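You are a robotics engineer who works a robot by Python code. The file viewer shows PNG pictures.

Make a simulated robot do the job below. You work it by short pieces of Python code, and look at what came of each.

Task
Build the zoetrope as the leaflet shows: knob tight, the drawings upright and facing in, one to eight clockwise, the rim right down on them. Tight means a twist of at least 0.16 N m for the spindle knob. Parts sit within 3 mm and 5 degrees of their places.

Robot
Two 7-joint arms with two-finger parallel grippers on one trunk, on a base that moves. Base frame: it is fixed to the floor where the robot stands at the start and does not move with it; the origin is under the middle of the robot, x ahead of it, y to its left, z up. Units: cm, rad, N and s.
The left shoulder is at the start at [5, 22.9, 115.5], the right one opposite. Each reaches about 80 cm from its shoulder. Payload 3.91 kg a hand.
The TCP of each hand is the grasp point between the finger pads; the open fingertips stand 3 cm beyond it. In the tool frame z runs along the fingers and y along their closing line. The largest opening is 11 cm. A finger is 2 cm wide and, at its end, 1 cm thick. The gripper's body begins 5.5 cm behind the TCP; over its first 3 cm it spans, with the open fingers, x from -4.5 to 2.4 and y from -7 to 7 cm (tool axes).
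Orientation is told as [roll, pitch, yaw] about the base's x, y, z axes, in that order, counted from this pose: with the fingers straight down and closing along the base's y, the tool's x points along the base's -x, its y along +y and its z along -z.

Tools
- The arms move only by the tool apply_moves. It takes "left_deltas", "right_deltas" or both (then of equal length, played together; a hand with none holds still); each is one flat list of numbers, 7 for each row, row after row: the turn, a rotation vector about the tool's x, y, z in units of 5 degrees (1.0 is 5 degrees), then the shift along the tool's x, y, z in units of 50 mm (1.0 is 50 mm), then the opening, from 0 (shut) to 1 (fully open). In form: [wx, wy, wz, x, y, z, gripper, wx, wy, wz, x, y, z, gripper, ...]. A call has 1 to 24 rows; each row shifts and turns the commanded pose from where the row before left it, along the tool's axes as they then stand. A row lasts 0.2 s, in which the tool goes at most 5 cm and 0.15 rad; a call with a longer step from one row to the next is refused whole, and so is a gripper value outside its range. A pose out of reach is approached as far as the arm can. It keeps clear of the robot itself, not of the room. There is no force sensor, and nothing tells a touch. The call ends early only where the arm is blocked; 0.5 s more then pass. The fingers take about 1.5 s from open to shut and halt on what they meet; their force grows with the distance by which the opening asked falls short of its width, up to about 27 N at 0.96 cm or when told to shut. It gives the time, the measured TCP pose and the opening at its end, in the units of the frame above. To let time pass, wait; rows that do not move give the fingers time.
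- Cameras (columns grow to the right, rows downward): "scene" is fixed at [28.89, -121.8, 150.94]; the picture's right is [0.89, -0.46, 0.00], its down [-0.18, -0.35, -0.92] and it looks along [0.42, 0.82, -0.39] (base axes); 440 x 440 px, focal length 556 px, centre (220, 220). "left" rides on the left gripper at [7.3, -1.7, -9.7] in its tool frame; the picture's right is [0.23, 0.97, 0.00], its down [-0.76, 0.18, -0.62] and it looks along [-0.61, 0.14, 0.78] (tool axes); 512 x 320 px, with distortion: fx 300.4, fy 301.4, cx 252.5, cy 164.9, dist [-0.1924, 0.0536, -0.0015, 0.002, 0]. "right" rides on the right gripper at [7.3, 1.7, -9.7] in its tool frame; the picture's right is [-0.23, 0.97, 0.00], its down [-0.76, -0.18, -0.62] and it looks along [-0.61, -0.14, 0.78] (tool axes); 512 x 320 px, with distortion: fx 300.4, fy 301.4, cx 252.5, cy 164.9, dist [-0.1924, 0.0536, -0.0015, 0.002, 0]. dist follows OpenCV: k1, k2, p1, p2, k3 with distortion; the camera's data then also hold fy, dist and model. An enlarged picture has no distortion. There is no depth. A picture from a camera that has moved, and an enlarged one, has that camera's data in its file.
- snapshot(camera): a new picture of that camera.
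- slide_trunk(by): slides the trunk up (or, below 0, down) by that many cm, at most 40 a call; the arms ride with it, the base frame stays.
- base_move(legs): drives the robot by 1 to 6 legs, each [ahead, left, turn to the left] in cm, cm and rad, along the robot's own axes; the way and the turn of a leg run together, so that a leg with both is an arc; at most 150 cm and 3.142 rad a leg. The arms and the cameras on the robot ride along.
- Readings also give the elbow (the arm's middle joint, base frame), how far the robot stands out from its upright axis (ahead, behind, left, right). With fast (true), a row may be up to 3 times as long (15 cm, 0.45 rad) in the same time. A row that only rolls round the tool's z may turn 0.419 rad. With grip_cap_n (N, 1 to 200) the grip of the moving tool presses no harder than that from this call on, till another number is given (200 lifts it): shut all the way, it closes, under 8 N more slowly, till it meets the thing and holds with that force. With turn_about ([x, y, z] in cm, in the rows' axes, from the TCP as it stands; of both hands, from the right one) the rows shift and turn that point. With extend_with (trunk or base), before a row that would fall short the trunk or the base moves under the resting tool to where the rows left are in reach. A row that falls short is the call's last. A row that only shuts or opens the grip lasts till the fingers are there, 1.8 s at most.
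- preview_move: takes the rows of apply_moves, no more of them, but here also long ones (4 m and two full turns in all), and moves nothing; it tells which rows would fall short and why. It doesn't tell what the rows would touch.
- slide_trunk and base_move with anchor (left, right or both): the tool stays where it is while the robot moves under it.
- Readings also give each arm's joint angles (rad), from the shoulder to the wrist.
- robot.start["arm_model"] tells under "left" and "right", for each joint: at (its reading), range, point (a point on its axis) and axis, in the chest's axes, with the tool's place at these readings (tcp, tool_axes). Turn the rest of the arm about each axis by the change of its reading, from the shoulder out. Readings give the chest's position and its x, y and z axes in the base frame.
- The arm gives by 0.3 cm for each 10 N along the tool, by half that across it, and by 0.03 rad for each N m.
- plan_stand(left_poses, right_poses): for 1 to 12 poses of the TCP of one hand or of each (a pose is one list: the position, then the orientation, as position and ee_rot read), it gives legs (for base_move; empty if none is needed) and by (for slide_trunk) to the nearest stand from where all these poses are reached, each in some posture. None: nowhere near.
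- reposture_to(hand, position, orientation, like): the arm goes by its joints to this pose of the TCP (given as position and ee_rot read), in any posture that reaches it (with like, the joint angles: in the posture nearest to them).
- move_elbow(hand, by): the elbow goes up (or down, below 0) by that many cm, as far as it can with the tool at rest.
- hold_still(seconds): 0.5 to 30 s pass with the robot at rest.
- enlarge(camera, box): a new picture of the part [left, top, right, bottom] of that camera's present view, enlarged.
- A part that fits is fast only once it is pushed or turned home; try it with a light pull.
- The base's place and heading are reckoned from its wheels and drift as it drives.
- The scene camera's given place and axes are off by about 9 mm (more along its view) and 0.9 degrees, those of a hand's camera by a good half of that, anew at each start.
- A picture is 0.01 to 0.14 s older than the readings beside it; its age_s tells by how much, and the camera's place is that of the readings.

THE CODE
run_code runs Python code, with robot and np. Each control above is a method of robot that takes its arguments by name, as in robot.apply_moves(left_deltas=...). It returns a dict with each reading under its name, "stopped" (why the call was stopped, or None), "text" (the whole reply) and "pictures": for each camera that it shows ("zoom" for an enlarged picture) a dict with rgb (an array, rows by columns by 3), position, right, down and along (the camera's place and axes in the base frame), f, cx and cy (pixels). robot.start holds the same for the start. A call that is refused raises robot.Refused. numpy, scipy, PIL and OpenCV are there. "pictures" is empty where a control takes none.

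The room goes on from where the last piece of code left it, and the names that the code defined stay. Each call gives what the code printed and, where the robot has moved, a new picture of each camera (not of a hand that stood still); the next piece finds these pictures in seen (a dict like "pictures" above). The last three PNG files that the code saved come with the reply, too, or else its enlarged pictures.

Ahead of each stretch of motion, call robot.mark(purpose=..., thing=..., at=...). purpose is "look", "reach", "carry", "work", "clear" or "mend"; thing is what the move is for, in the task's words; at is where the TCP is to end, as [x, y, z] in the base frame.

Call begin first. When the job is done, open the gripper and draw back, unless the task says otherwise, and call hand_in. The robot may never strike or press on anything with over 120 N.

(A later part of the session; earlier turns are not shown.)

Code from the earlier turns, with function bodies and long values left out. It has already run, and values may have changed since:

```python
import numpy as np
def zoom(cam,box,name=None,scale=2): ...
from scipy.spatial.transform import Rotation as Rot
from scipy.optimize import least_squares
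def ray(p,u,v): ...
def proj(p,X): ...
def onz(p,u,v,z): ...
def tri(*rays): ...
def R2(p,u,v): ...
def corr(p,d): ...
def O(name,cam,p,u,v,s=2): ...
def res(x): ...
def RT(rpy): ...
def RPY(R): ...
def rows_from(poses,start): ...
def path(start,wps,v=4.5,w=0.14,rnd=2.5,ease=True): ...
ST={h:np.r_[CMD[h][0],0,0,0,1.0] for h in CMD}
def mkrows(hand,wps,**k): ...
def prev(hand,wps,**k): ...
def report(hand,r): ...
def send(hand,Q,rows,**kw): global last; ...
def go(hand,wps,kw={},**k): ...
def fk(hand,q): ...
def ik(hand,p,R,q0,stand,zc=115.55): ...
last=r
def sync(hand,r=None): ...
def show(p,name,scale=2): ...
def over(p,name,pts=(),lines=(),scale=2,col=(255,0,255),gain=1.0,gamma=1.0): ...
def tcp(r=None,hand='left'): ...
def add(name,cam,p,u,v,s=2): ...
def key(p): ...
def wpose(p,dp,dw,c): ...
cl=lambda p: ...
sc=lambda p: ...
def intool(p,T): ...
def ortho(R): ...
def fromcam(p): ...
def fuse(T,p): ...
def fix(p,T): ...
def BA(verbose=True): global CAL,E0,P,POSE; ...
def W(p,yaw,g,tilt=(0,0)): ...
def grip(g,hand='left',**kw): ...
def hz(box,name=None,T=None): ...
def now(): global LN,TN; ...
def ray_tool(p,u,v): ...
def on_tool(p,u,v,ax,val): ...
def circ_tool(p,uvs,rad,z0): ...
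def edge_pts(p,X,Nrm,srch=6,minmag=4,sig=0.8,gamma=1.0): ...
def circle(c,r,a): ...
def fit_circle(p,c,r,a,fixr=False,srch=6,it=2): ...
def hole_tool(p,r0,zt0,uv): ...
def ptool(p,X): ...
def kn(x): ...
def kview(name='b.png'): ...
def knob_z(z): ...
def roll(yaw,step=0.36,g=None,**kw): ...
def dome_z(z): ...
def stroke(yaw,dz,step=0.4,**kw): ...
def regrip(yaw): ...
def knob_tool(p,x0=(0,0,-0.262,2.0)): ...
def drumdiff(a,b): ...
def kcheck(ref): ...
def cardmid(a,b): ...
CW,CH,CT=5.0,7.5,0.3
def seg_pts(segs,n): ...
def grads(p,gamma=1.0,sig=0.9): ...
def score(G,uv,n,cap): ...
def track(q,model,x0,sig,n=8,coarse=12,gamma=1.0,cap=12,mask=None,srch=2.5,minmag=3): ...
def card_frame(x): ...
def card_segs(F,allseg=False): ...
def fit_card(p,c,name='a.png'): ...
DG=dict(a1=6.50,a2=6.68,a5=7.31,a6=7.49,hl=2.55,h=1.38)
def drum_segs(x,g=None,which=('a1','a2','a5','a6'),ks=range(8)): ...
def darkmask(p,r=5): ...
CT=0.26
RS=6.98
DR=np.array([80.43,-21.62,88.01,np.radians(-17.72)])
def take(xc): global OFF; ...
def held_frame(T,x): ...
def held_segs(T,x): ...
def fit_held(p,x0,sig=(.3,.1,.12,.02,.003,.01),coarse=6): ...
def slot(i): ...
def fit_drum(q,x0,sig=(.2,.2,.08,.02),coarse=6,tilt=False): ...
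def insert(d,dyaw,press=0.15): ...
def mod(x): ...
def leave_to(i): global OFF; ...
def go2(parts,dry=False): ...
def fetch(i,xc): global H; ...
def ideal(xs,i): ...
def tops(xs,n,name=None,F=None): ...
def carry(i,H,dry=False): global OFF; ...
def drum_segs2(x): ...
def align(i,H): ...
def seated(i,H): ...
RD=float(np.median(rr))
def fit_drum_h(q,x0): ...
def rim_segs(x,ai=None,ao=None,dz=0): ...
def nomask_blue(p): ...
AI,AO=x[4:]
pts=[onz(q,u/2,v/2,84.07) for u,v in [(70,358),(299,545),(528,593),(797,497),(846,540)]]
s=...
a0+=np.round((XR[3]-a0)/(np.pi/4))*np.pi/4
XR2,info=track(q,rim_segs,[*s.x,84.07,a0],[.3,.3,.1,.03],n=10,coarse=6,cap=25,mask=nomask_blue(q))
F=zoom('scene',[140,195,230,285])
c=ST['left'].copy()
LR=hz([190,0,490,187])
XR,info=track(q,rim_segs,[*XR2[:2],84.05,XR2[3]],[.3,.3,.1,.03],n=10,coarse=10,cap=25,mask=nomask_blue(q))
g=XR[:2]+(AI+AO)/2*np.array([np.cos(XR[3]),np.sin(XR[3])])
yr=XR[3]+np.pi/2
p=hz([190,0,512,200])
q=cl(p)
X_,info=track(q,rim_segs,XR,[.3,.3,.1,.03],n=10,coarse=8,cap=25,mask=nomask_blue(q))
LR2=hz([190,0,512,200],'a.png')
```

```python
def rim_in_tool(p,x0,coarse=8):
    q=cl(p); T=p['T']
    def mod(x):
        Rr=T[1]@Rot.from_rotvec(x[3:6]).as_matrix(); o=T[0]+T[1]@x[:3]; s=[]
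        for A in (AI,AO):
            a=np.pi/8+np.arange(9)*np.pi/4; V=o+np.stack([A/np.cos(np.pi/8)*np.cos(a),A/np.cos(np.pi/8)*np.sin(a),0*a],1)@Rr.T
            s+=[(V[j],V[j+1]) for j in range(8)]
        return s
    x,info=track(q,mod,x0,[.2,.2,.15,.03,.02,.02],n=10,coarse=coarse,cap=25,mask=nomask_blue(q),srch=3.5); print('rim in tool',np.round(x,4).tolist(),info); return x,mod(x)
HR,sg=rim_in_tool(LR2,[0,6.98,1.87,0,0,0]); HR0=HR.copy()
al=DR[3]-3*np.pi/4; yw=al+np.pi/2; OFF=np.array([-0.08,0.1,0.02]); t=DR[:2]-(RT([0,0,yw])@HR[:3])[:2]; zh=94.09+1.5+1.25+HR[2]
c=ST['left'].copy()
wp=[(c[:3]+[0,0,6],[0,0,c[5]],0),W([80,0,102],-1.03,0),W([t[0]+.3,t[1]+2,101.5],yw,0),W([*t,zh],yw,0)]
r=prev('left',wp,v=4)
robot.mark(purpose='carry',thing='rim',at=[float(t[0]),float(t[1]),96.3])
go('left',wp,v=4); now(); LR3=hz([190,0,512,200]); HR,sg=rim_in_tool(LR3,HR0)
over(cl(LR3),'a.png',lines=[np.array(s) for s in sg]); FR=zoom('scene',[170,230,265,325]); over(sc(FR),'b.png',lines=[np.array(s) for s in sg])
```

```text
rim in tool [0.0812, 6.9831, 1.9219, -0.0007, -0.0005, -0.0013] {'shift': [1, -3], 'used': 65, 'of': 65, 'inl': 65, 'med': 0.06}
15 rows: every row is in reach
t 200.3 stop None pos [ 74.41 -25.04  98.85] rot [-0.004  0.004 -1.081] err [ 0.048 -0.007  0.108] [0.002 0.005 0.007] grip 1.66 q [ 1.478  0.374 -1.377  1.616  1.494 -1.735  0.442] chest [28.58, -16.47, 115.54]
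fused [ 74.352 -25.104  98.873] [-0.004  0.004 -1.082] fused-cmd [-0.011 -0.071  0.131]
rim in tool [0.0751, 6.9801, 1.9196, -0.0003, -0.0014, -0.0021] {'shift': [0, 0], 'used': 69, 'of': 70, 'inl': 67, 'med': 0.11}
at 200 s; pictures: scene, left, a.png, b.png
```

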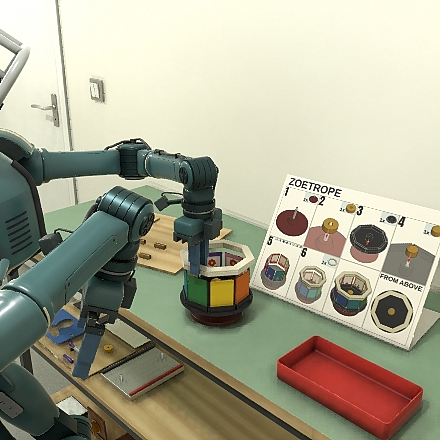

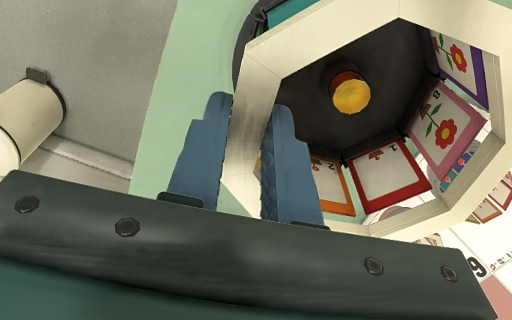

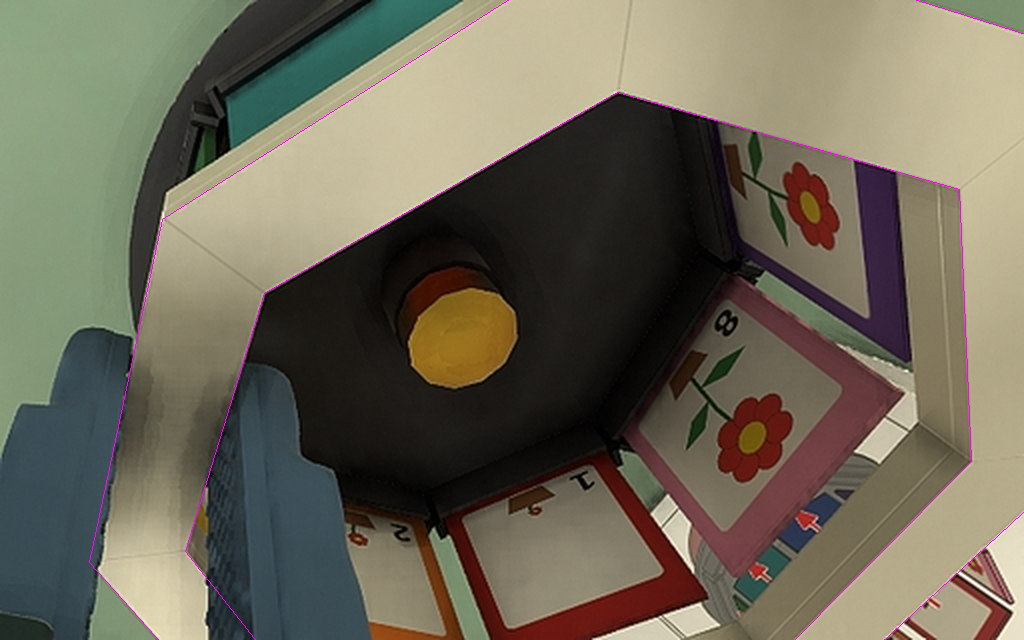

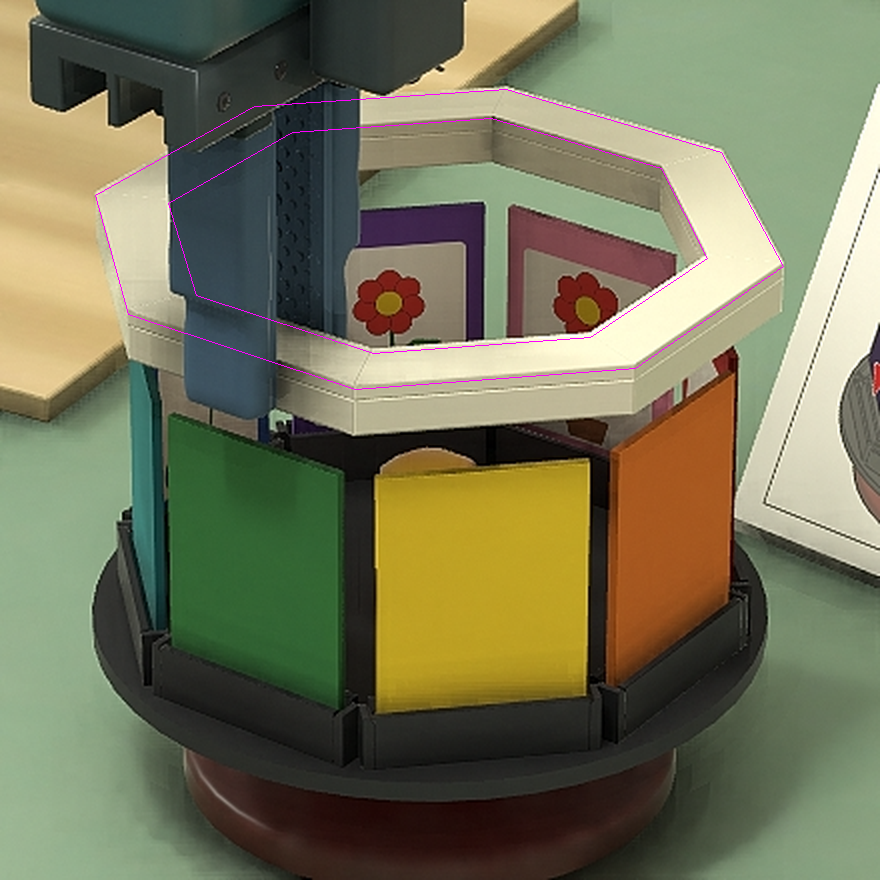

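```python
T=LR3['T']; rc=T[0]+T[1]@HR[:3]; Rr=T[1]@Rot.from_rotvec(HR[3:]).as_matrix(); ra=np.arctan2(Rr[1,1],Rr[0,1]); print('rim centre',rc,'angle',np.degrees(ra),'normal',Rr[:,2])
def cards_inner(x,ids,edges=(0,1,2)):
    s=[]
    for i in ids:
        o,R=card_frame(ideal(x,i)); C=lambda a,b,c:o+R@np.array([a*CW/2,b*CT/2,c*CH])
        e=[(C(1,1,0),C(-1,1,0)),(C(1,-1,0),C(1,-1,.7)),(C(-1,-1,0),C(-1,-1,.7))]; s+=[e[k] for k in edges]
    return s
def knob_segs(x):
    a=x[3]+np.arange(13)*np.pi/6; V=np.stack([x[0]+1.3*np.cos(a),x[1]+1.3*np.sin(a),0*a+x[2]],1); return [(V[j],V[j+1]) for j in range(12)]
pk=hz([300,55,400,130]); q=cl(pk); k0=onz(cl(LR3),463/2,338/2,90.1); best=None
for a in np.radians([0,10,20]):
    xk,info=track(q,knob_segs,[*k0,a],[.3,.3,.05,.3],n=4,coarse=6,cap=25)
    if best is None or info['inl']>best[1]['inl']: best=(xk,info)
print('knob',best)
q=cl(LR3)
def mod(x): return cards_inner(x,(8,1))+cards_inner(x,(7,),(2,))+cards_inner(x,(2,),(1,))+drum_segs([x[0],x[1],x[2]-DG['h'],x[3]],which=('a1',),ks=(0,1,2,7))+drum_segs(x,which=('a1',),ks=(0,1,2,7))+drum_segs(x,which=('a5','a6'),ks=(4,))
xd,info=track(q,mod,DR,[.3,.3,.05,.02],gamma=.5,coarse=6,srch=3,minmag=1.5,mask=nomask_blue(q)); print('drum by hand',xd,np.degrees(xd[3]),info)
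over(q,'a.png',lines=[np.array(s) for s in mod(xd)],gamma=.6)
qs=sc(FR)
xr,info=track(qs,lambda x:rim_segs(x),[*rc,ra],[.3,.3,.05,.02],n=10,coarse=4,cap=25,mask=nomask_blue(qs)); print('rim by scene',xr,np.degrees(xr[3]),info)
def mods(x):
    s=[]
    for i in (2,3,4):
        o,R=card_frame(ideal(x,i)); C=lambda a,b,c:o+R@np.array([a*CW/2,b*CT/2,c*CH]); s+=[(C(1,-1,0),C(-1,-1,0))]
    return s+drum_segs([x[0],x[1],x[2]-DG['h'],x[3]],which=('a6',),ks=(5,6,7))+drum_segs(x,which=('a6',),ks=(5,6,7))+[(V[0],V[1]) for V in [circle([x[0],x[1],x[2]-DG['h']],RD,np.radians([a,a+6])) for a in (-45,-38,-31,-24,-17,-10,-215,-208,-201,-194)]]
xs,info=track(qs,mods,DR,[.3,.3,.03,.02],gamma=.6,coarse=3,srch=2,minmag=1.5); print('drum by scene',xs,np.degrees(xs[3]),info)
over(qs,'b.png',lines=[np.array(s) for s in mods(xs)+rim_segs(xr)],gamma=.7)
print('offset by hand',xd[:2]-rc[:2],'knob',best[0][:2]-rc[:2],'by scene',xs[:2]-xr[:2])
```

```text
rim centre [ 80.468 -21.755  96.928] angle 28.140825911810957 normal [-0.004  0.001 -1.   ]
knob (array([ 80.385, -21.699,  90.179,   0.246]), {'shift': [-1, 3], 'used': 48, 'of': 48, 'inl': 48, 'med': 0.04})
drum by hand [ 80.527 -21.68   87.903  -0.304] -17.441135208453904 {'shift': [-1, 1], 'used': 106, 'of': 119, 'inl': 84, 'med': 0.33}
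rim by scene [ 80.548 -21.579  96.925   0.487] 27.899597319221023 {'shift': [0, -2], 'used': 112, 'of': 117, 'inl': 111, 'med': 0.23}
drum by scene [ 80.239 -22.016  88.276  -0.306] -17.518688407367147 {'shift': [0, 0], 'used': 128, 'of': 152, 'inl': 128, 'med': 0.17}
offset by hand [0.059 0.075] knob [-0.083  0.055] by scene [-0.309 -0.437]
at 200 s; pictures: a.png, b.png
```

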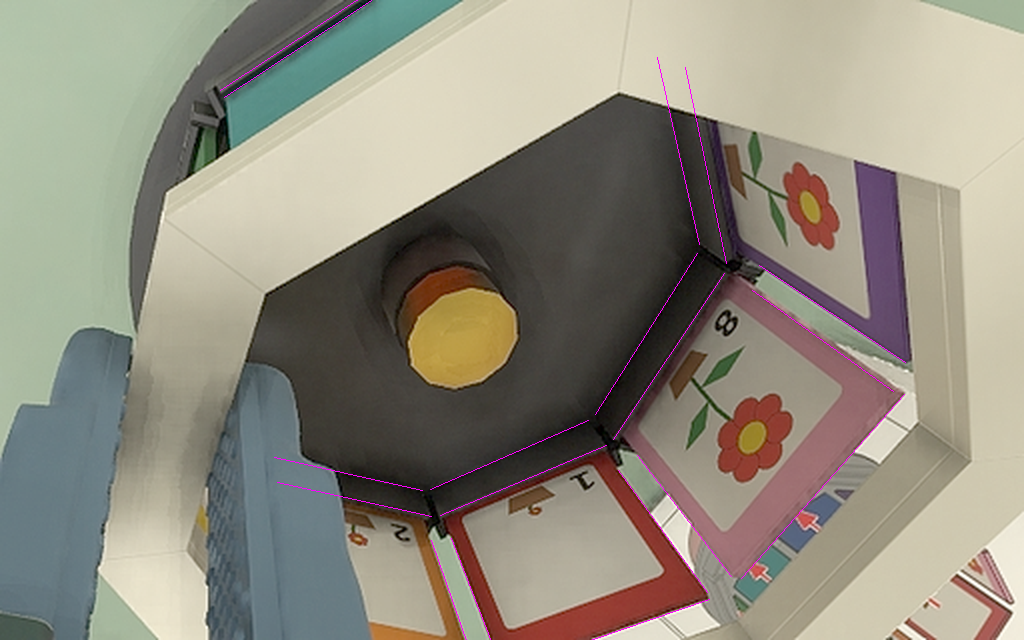

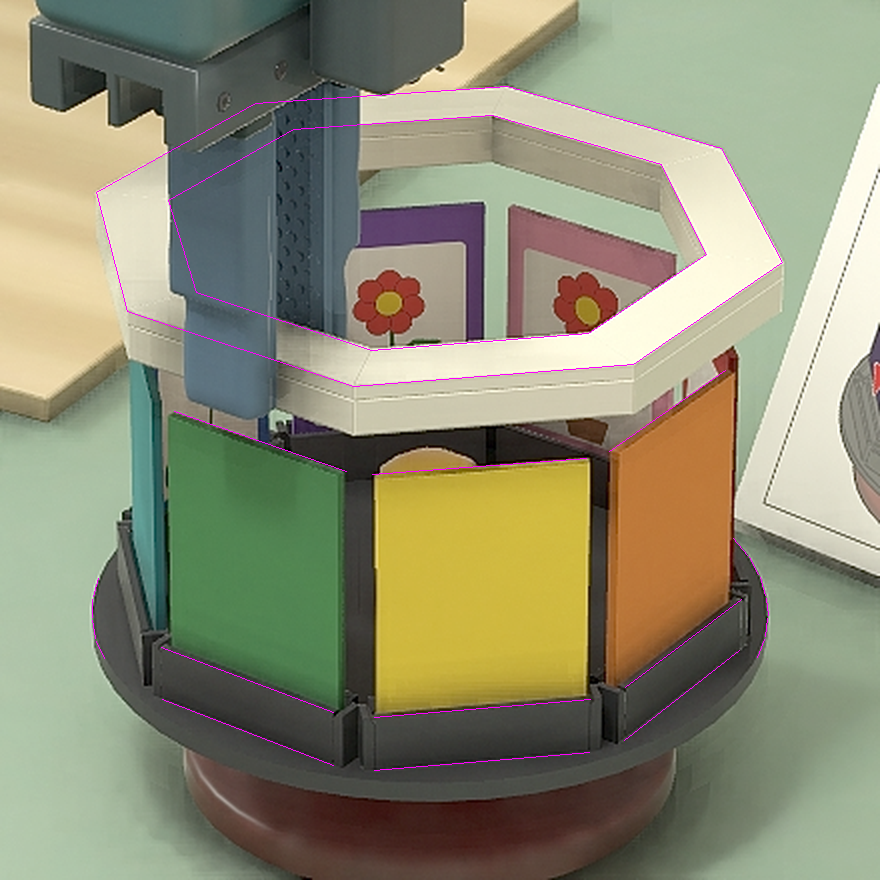

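```python
c=ST['left'].copy(); dy=-0.007; yw=c[5]+dy
sh=np.array([-0.03,0.06,0])+RT([0,0,c[5]])@HR[:3]-RT([0,0,yw])@HR[:3]
go('left',[(c[:3]+sh-[0,0,1.0],[0,0,yw],0),(c[:3]+sh-[0,0,2.1],[0,0,yw],0)],v=0.6,rnd=0)
def rimcheck(H0):
    now(); p=hz([190,0,512,200]); h,sg=rim_in_tool(p,H0); over(p,'a.png',gamma=.7)
    F=zoom('scene',[170,230,265,325]); qs=sc(F); T=p['T']; rc=T[0]+T[1]@h[:3]
    xr,info=track(qs,rim_segs,[80.43,-21.63,rc[2],np.radians(27.6),0,0],[.03,.03,.3,.02,.02,.02],n=10,coarse=6,cap=25,mask=nomask_blue(qs)); print('rim by hand',rc,'by scene',xr,np.degrees(xr[3]),info)
    over(F,'b.png',gamma=.8); return h,xr,F
h,xr,F=rimcheck(HR)
```

```text
t 201.6 stop None pos [ 74.34 -24.85  96.57] rot [-0.006  0.003 -1.09 ] err [ 0.031  0.08  -0.072] [-0.     0.007  0.005] grip 1.66 q [ 1.438  0.384 -1.398  1.627  1.459 -1.7    0.429] chest [28.58, -16.46, 115.54]
fused [ 74.356 -24.899  96.63 ] [-0.006  0.003 -1.091] fused-cmd [ 0.047  0.031 -0.012]
rim in tool [0.0749, 6.9806, 1.9207, -0.0002, -0.0011, -0.0022] {'shift': [0, 0], 'used': 68, 'of': 70, 'inl': 66, 'med': 0.1}
rim by hand [ 80.501 -21.608  94.671] by scene [ 80.423 -21.636  94.79    0.479  -0.002   0.006] 27.42921139729822 {'shift': [0, -2], 'used': 113, 'of': 121, 'inl': 111, 'med': 0.15}
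at 202 s; pictures: scene, left, a.png, b.png
```

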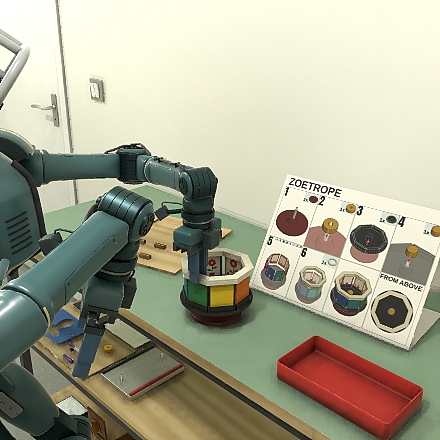

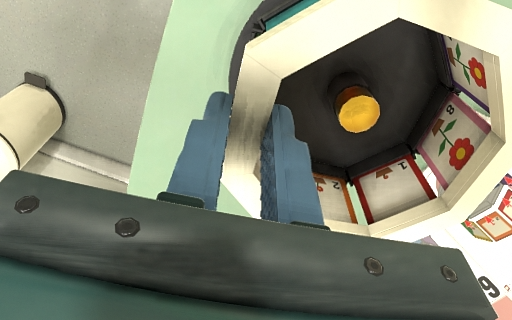

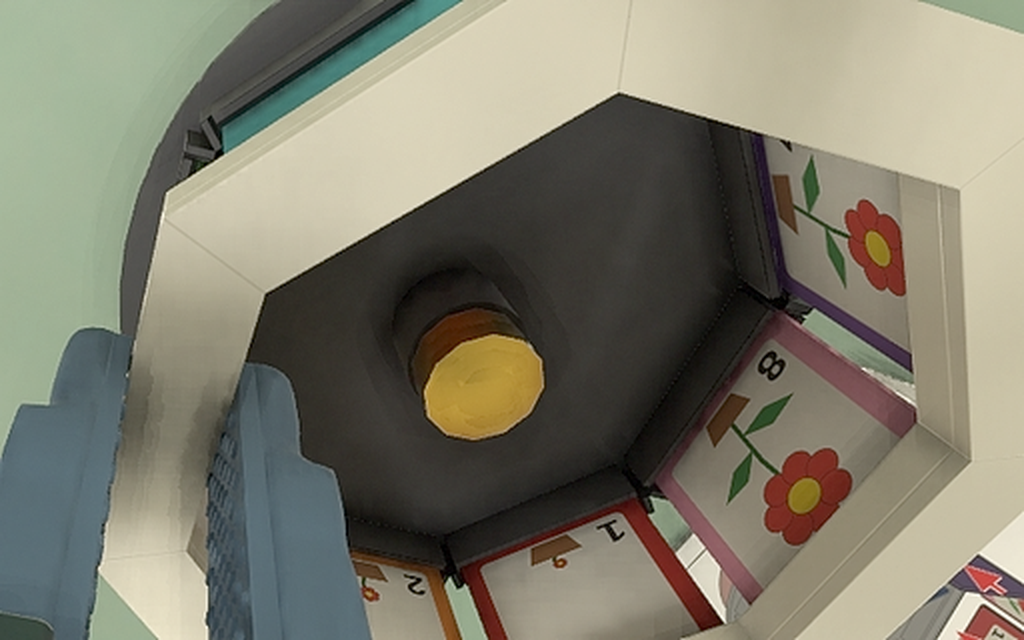

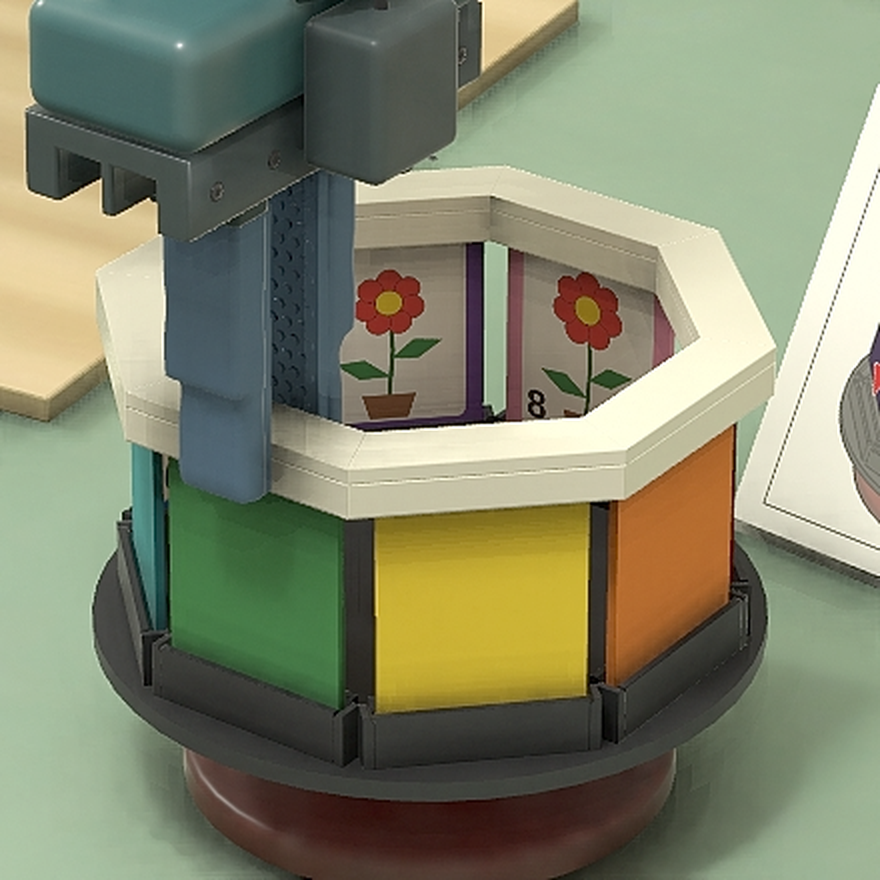

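```python
robot.mark(purpose='work',thing='rim',at=[74.35,-24.9,96.35])
c=ST['left'].copy()
go('left',[(c[:3]-[0,0,0.5],[0,0,c[5]],0)],v=0.3,rnd=0)
h,xr,F=rimcheck(HR)
xs,info=track(sc(F),lambda x:drum_segs([x[0],x[1],x[2]-DG['h'],x[3],x[4],x[5]],which=('a6',),ks=(5,6,7))+drum_segs(x,which=('a6',),ks=(5,6,7)),np.r_[DR,0,0],[.01,.01,.1,.005,.02,.02],gamma=.6,coarse=3,srch=2,minmag=1.5); print('drum',xs,info)
```

```text
t 202.2 stop None pos [ 74.36 -24.8   96.37] rot [ 0.003  0.001 -1.09 ] err [0.051 0.13  0.228] [ 0.002 -0.002  0.005] grip 1.66 q [ 1.435  0.384 -1.403  1.628  1.449 -1.696  0.431] chest [28.53, -16.46, 115.55]
fused [ 74.275 -24.799  96.38 ] [ 0.004  0.002 -1.09 ] fused-cmd [-0.034  0.131  0.238]
rim in tool [0.0751, 6.9808, 1.9206, -0.0002, -0.0011, -0.0022] {'shift': [0, 0], 'used': 68, 'of': 70, 'inl': 66, 'med': 0.08}
rim by hand [ 80.436 -21.499  94.485] by scene [ 80.435 -21.638  94.561   0.48   -0.     -0.001] 27.497065113237667 {'shift': [0, -1], 'used': 114, 'of': 122, 'inl': 111, 'med': 0.13}
drum [ 80.428 -21.619  88.114  -0.309  -0.002  -0.017] {'shift': [-1, 0], 'used': 33, 'of': 48, 'inl': 27, 'med': 0.25}
at 202 s; pictures: scene, a.png, b.png
```

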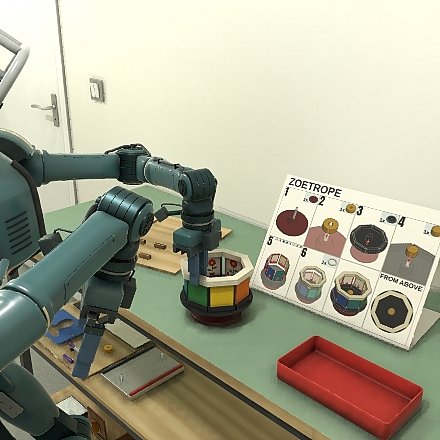

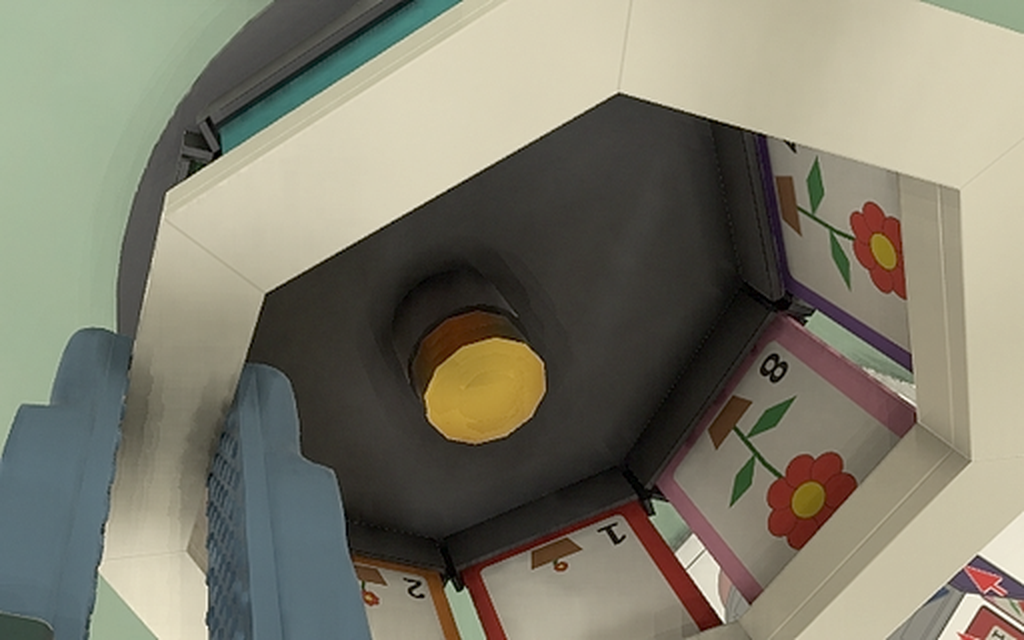

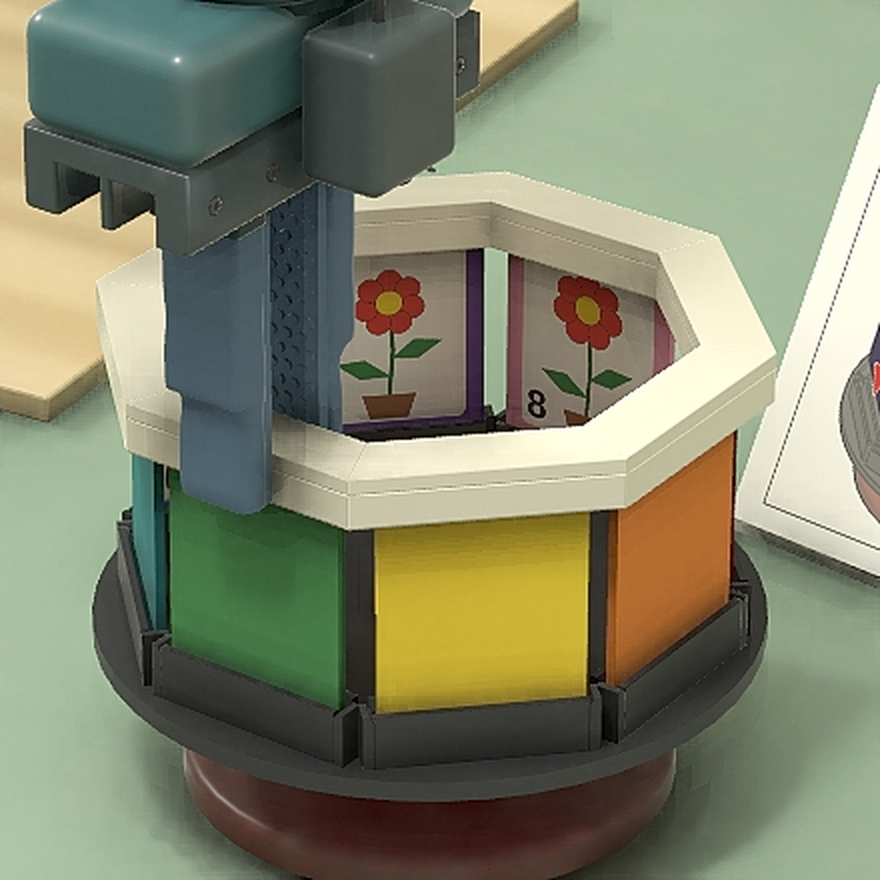

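```python
C0=[80.43,-21.63]; th=np.radians(-17.45)
def ring(z,r,ks,hl):
    s=[]
    for k in ks:
        a=th+k*np.pi/4; e=np.array([np.cos(a),np.sin(a),0]); t=np.array([-np.sin(a),np.cos(a),0]); c=np.r_[C0,z]+r*e; s.append((c-hl*t,c+hl*t))
    return s
for k in (5,6,7): print('card top',k,track(sc(FR),lambda z:ring(z[0],RS-.13,(k,),2.4),[94.1],[.3],coarse=0,srch=2,n=14,gamma=.7))
for k in (2,1): print('far card top',k,track(sc(FR),lambda z:ring(z[0],RS+.13,(k,),1.4 if k==1 else 0.6),[94.1],[.3],coarse=0,srch=2,n=14,gamma=.7))
Fz=zoom('scene',[180,240,254,314]); qs=sc(Fz)
for nm,z0 in (('top',94.56),('bottom',93.33)):
    print(nm,[track(qs,lambda z:ring(z[0],AO,(k,),3),[z0],[.3],coarse=0,srch=2,n=14)[0].round(3) for k in (6,7)])
from scipy.ndimage import map_coordinates
zs=np.arange(93.1,94.8,0.025)
for k,r in ((6,AO),(7,AO),(1,AI),(2,AI)):
    prof=[]
    for z in zs:
        A,B=ring(z,r,(k,),2.0 if k!=2 else 0.5)[0]; uv=proj(qs,A+np.linspace(0,1,40)[:,None]*(B-A))-.5
        prof.append(map_coordinates(Fz['rgb'][...,0].astype(float),[uv[:,1],uv[:,0]],order=1).mean())
    prof=np.array(prof); m=(zs>93.9)&(zs<94.4); print(k,'seam bright',zs[m][prof[m].argmax()].round(3),'dark',zs[m][prof[m].argmin()].round(3))
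show(Fz,'a.png')
```

```text
card top 5 (array([94.095]), {'shift': [0.0, 0.0], 'used': 13, 'of': 14, 'inl': 13, 'med': 0.1})
card top 6 (array([94.113]), {'shift': [0.0, 0.0], 'used': 12, 'of': 14, 'inl': 12, 'med': 0.12})
card top 7 (array([94.088]), {'shift': [0.0, 0.0], 'used': 14, 'of': 14, 'inl': 14, 'med': 0.1})
far card top 2 (array([94.101]), {'shift': [0.0, 0.0], 'used': 14, 'of': 14, 'inl': 14, 'med': 0.09})
far card top 1 (array([94.125]), {'shift': [0.0, 0.0], 'used': 14, 'of': 14, 'inl': 14, 'med': 0.02})
top [array([94.539]), array([94.549])]
bottom [array([93.28]), array([93.252])]
6 seam bright 94.125 dark 94.2
7 seam bright 94.125 dark 94.2
1 seam bright 94.15 dark 94.2
2 seam bright 94.125 dark 94.175
at 202 s; pictures: a.png
```

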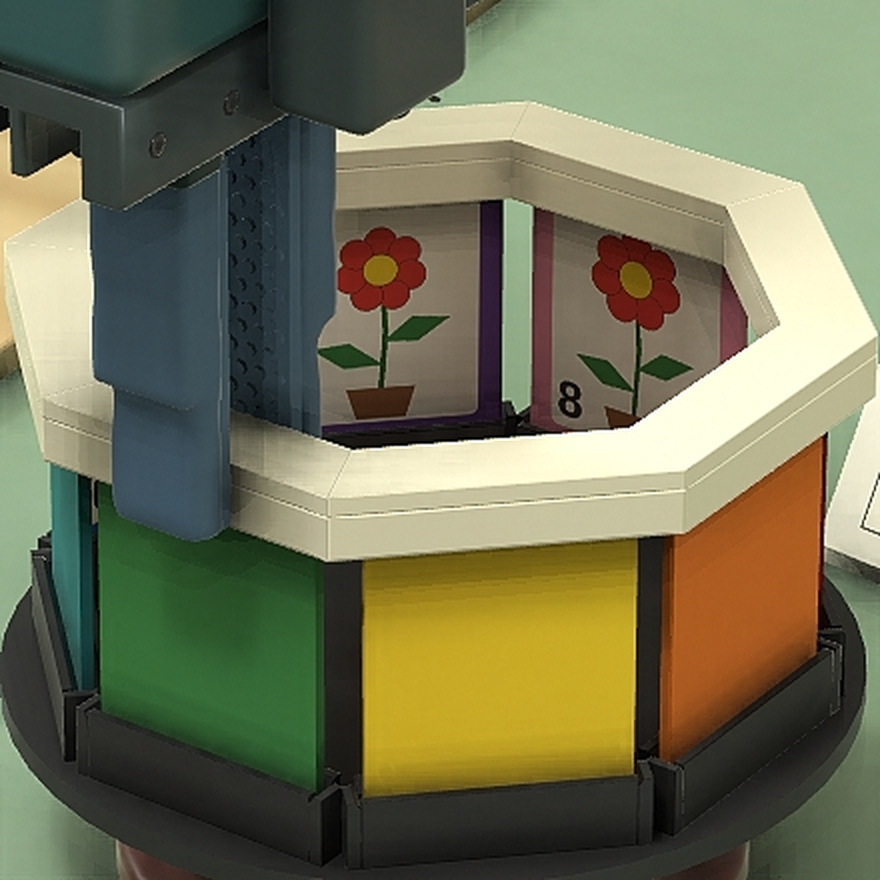

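```python
robot.mark(purpose='clear',thing='rim',at=[68,-13,108])
grip(0.3); c=ST['left'].copy()
go('left',[(c[:3]+[0,0,6.5],[0,0,c[5]],0.3),([68,-13,108],[0,0,-0.9],1.0)],v=3.5,rnd=1.5)
if last['left_grip_width']<10.5: grip(1.0)
now(); p=hz([170,60,420,250]); over(p,'a.png',gamma=.7)
F=zoom('scene',[170,230,265,325]); qs=sc(F)
xr,info=track(qs,rim_segs,[80.43,-21.63,94.55,np.radians(27.6),0,0],[.03,.03,.3,.02,.02,.02],n=10,coarse=6,cap=25); print('rim',xr,np.degrees(xr[3]),info)
over(F,'b.png',gamma=.8); zoom('scene',[50,150,260,360],'c.png')
```

```text
t 203.0 stop None pos [ 74.31 -24.92  96.17] rot [ 0.003  0.001 -1.09 ] err [0.001 0.01  0.028] [ 0.002 -0.002  0.005] grip 3.32 q [ 1.431  0.384 -1.405  1.63   1.445 -1.693  0.433] chest [28.57, -16.47, 115.54]
t 205.1 stop None pos [ 67.99 -12.74 108.06] rot [-0.003 -0.005 -0.902] err [-0.01  0.26  0.06] [-0.006 -0.001 -0.002] grip 10.99 q [ 1.724  0.766 -1.34   2.072  1.833 -1.803  0.744] chest [28.64, -16.56, 115.46]
fused [ 67.98  -12.819 108.035] [-0.002 -0.005 -0.902] fused-cmd [-0.02   0.181  0.035]
rim [ 80.441 -21.633  94.558   0.481  -0.001  -0.001] 27.547133868343582 {'shift': [0, 0], 'used': 160, 'of': 160, 'inl': 160, 'med': 0.14}
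at 205 s; pictures: scene, left, a.png, b.png, c.png
```

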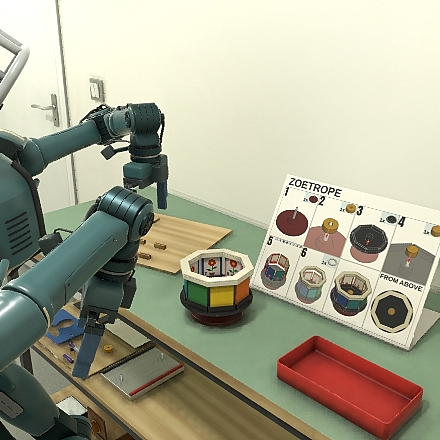

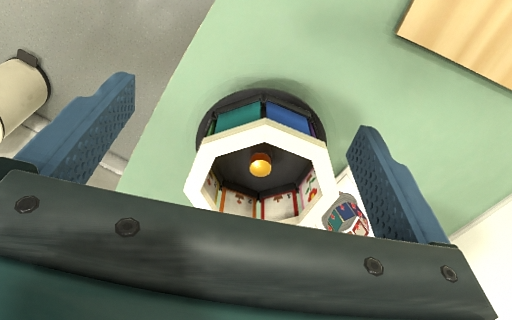

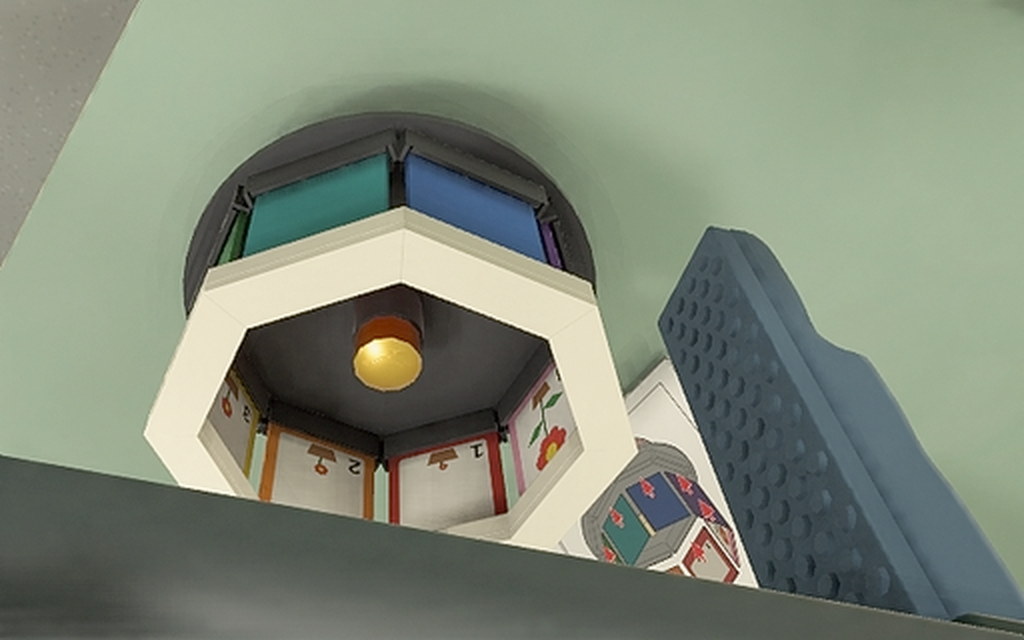

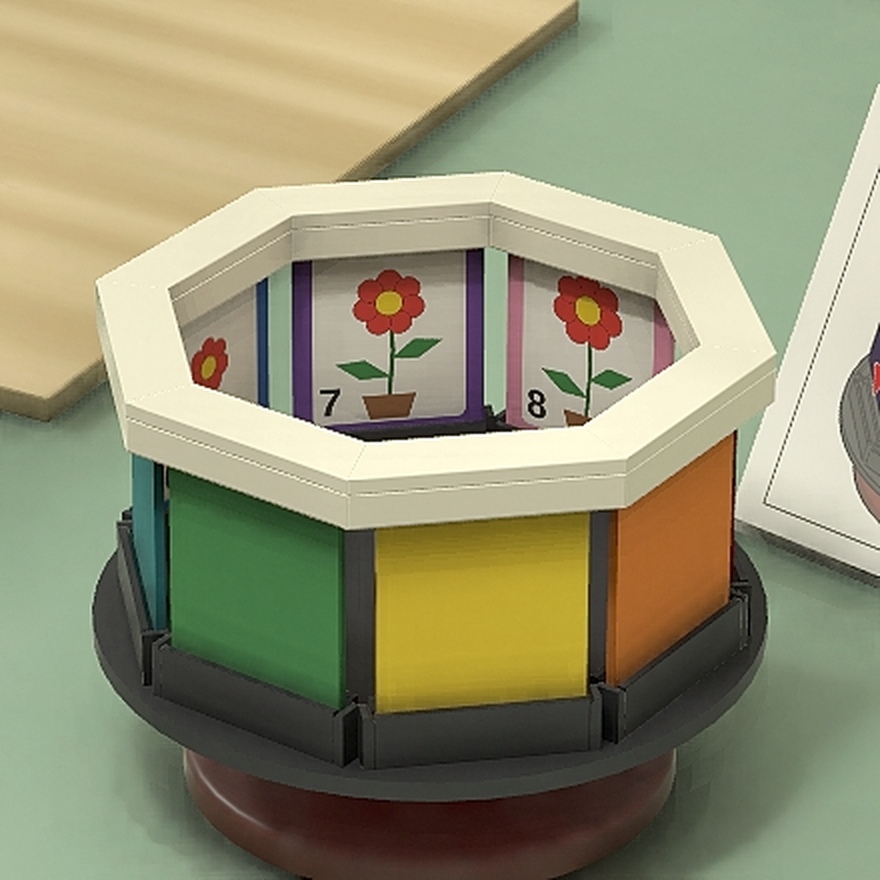

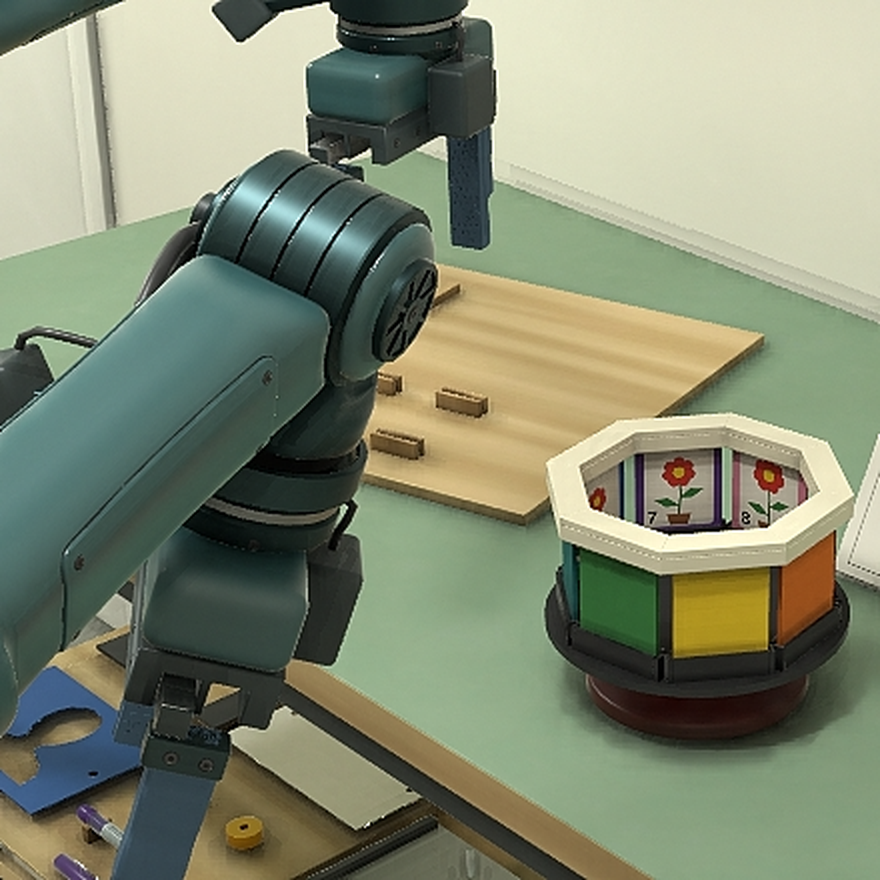

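Request:
hand_in()

```text
Handed in.
```

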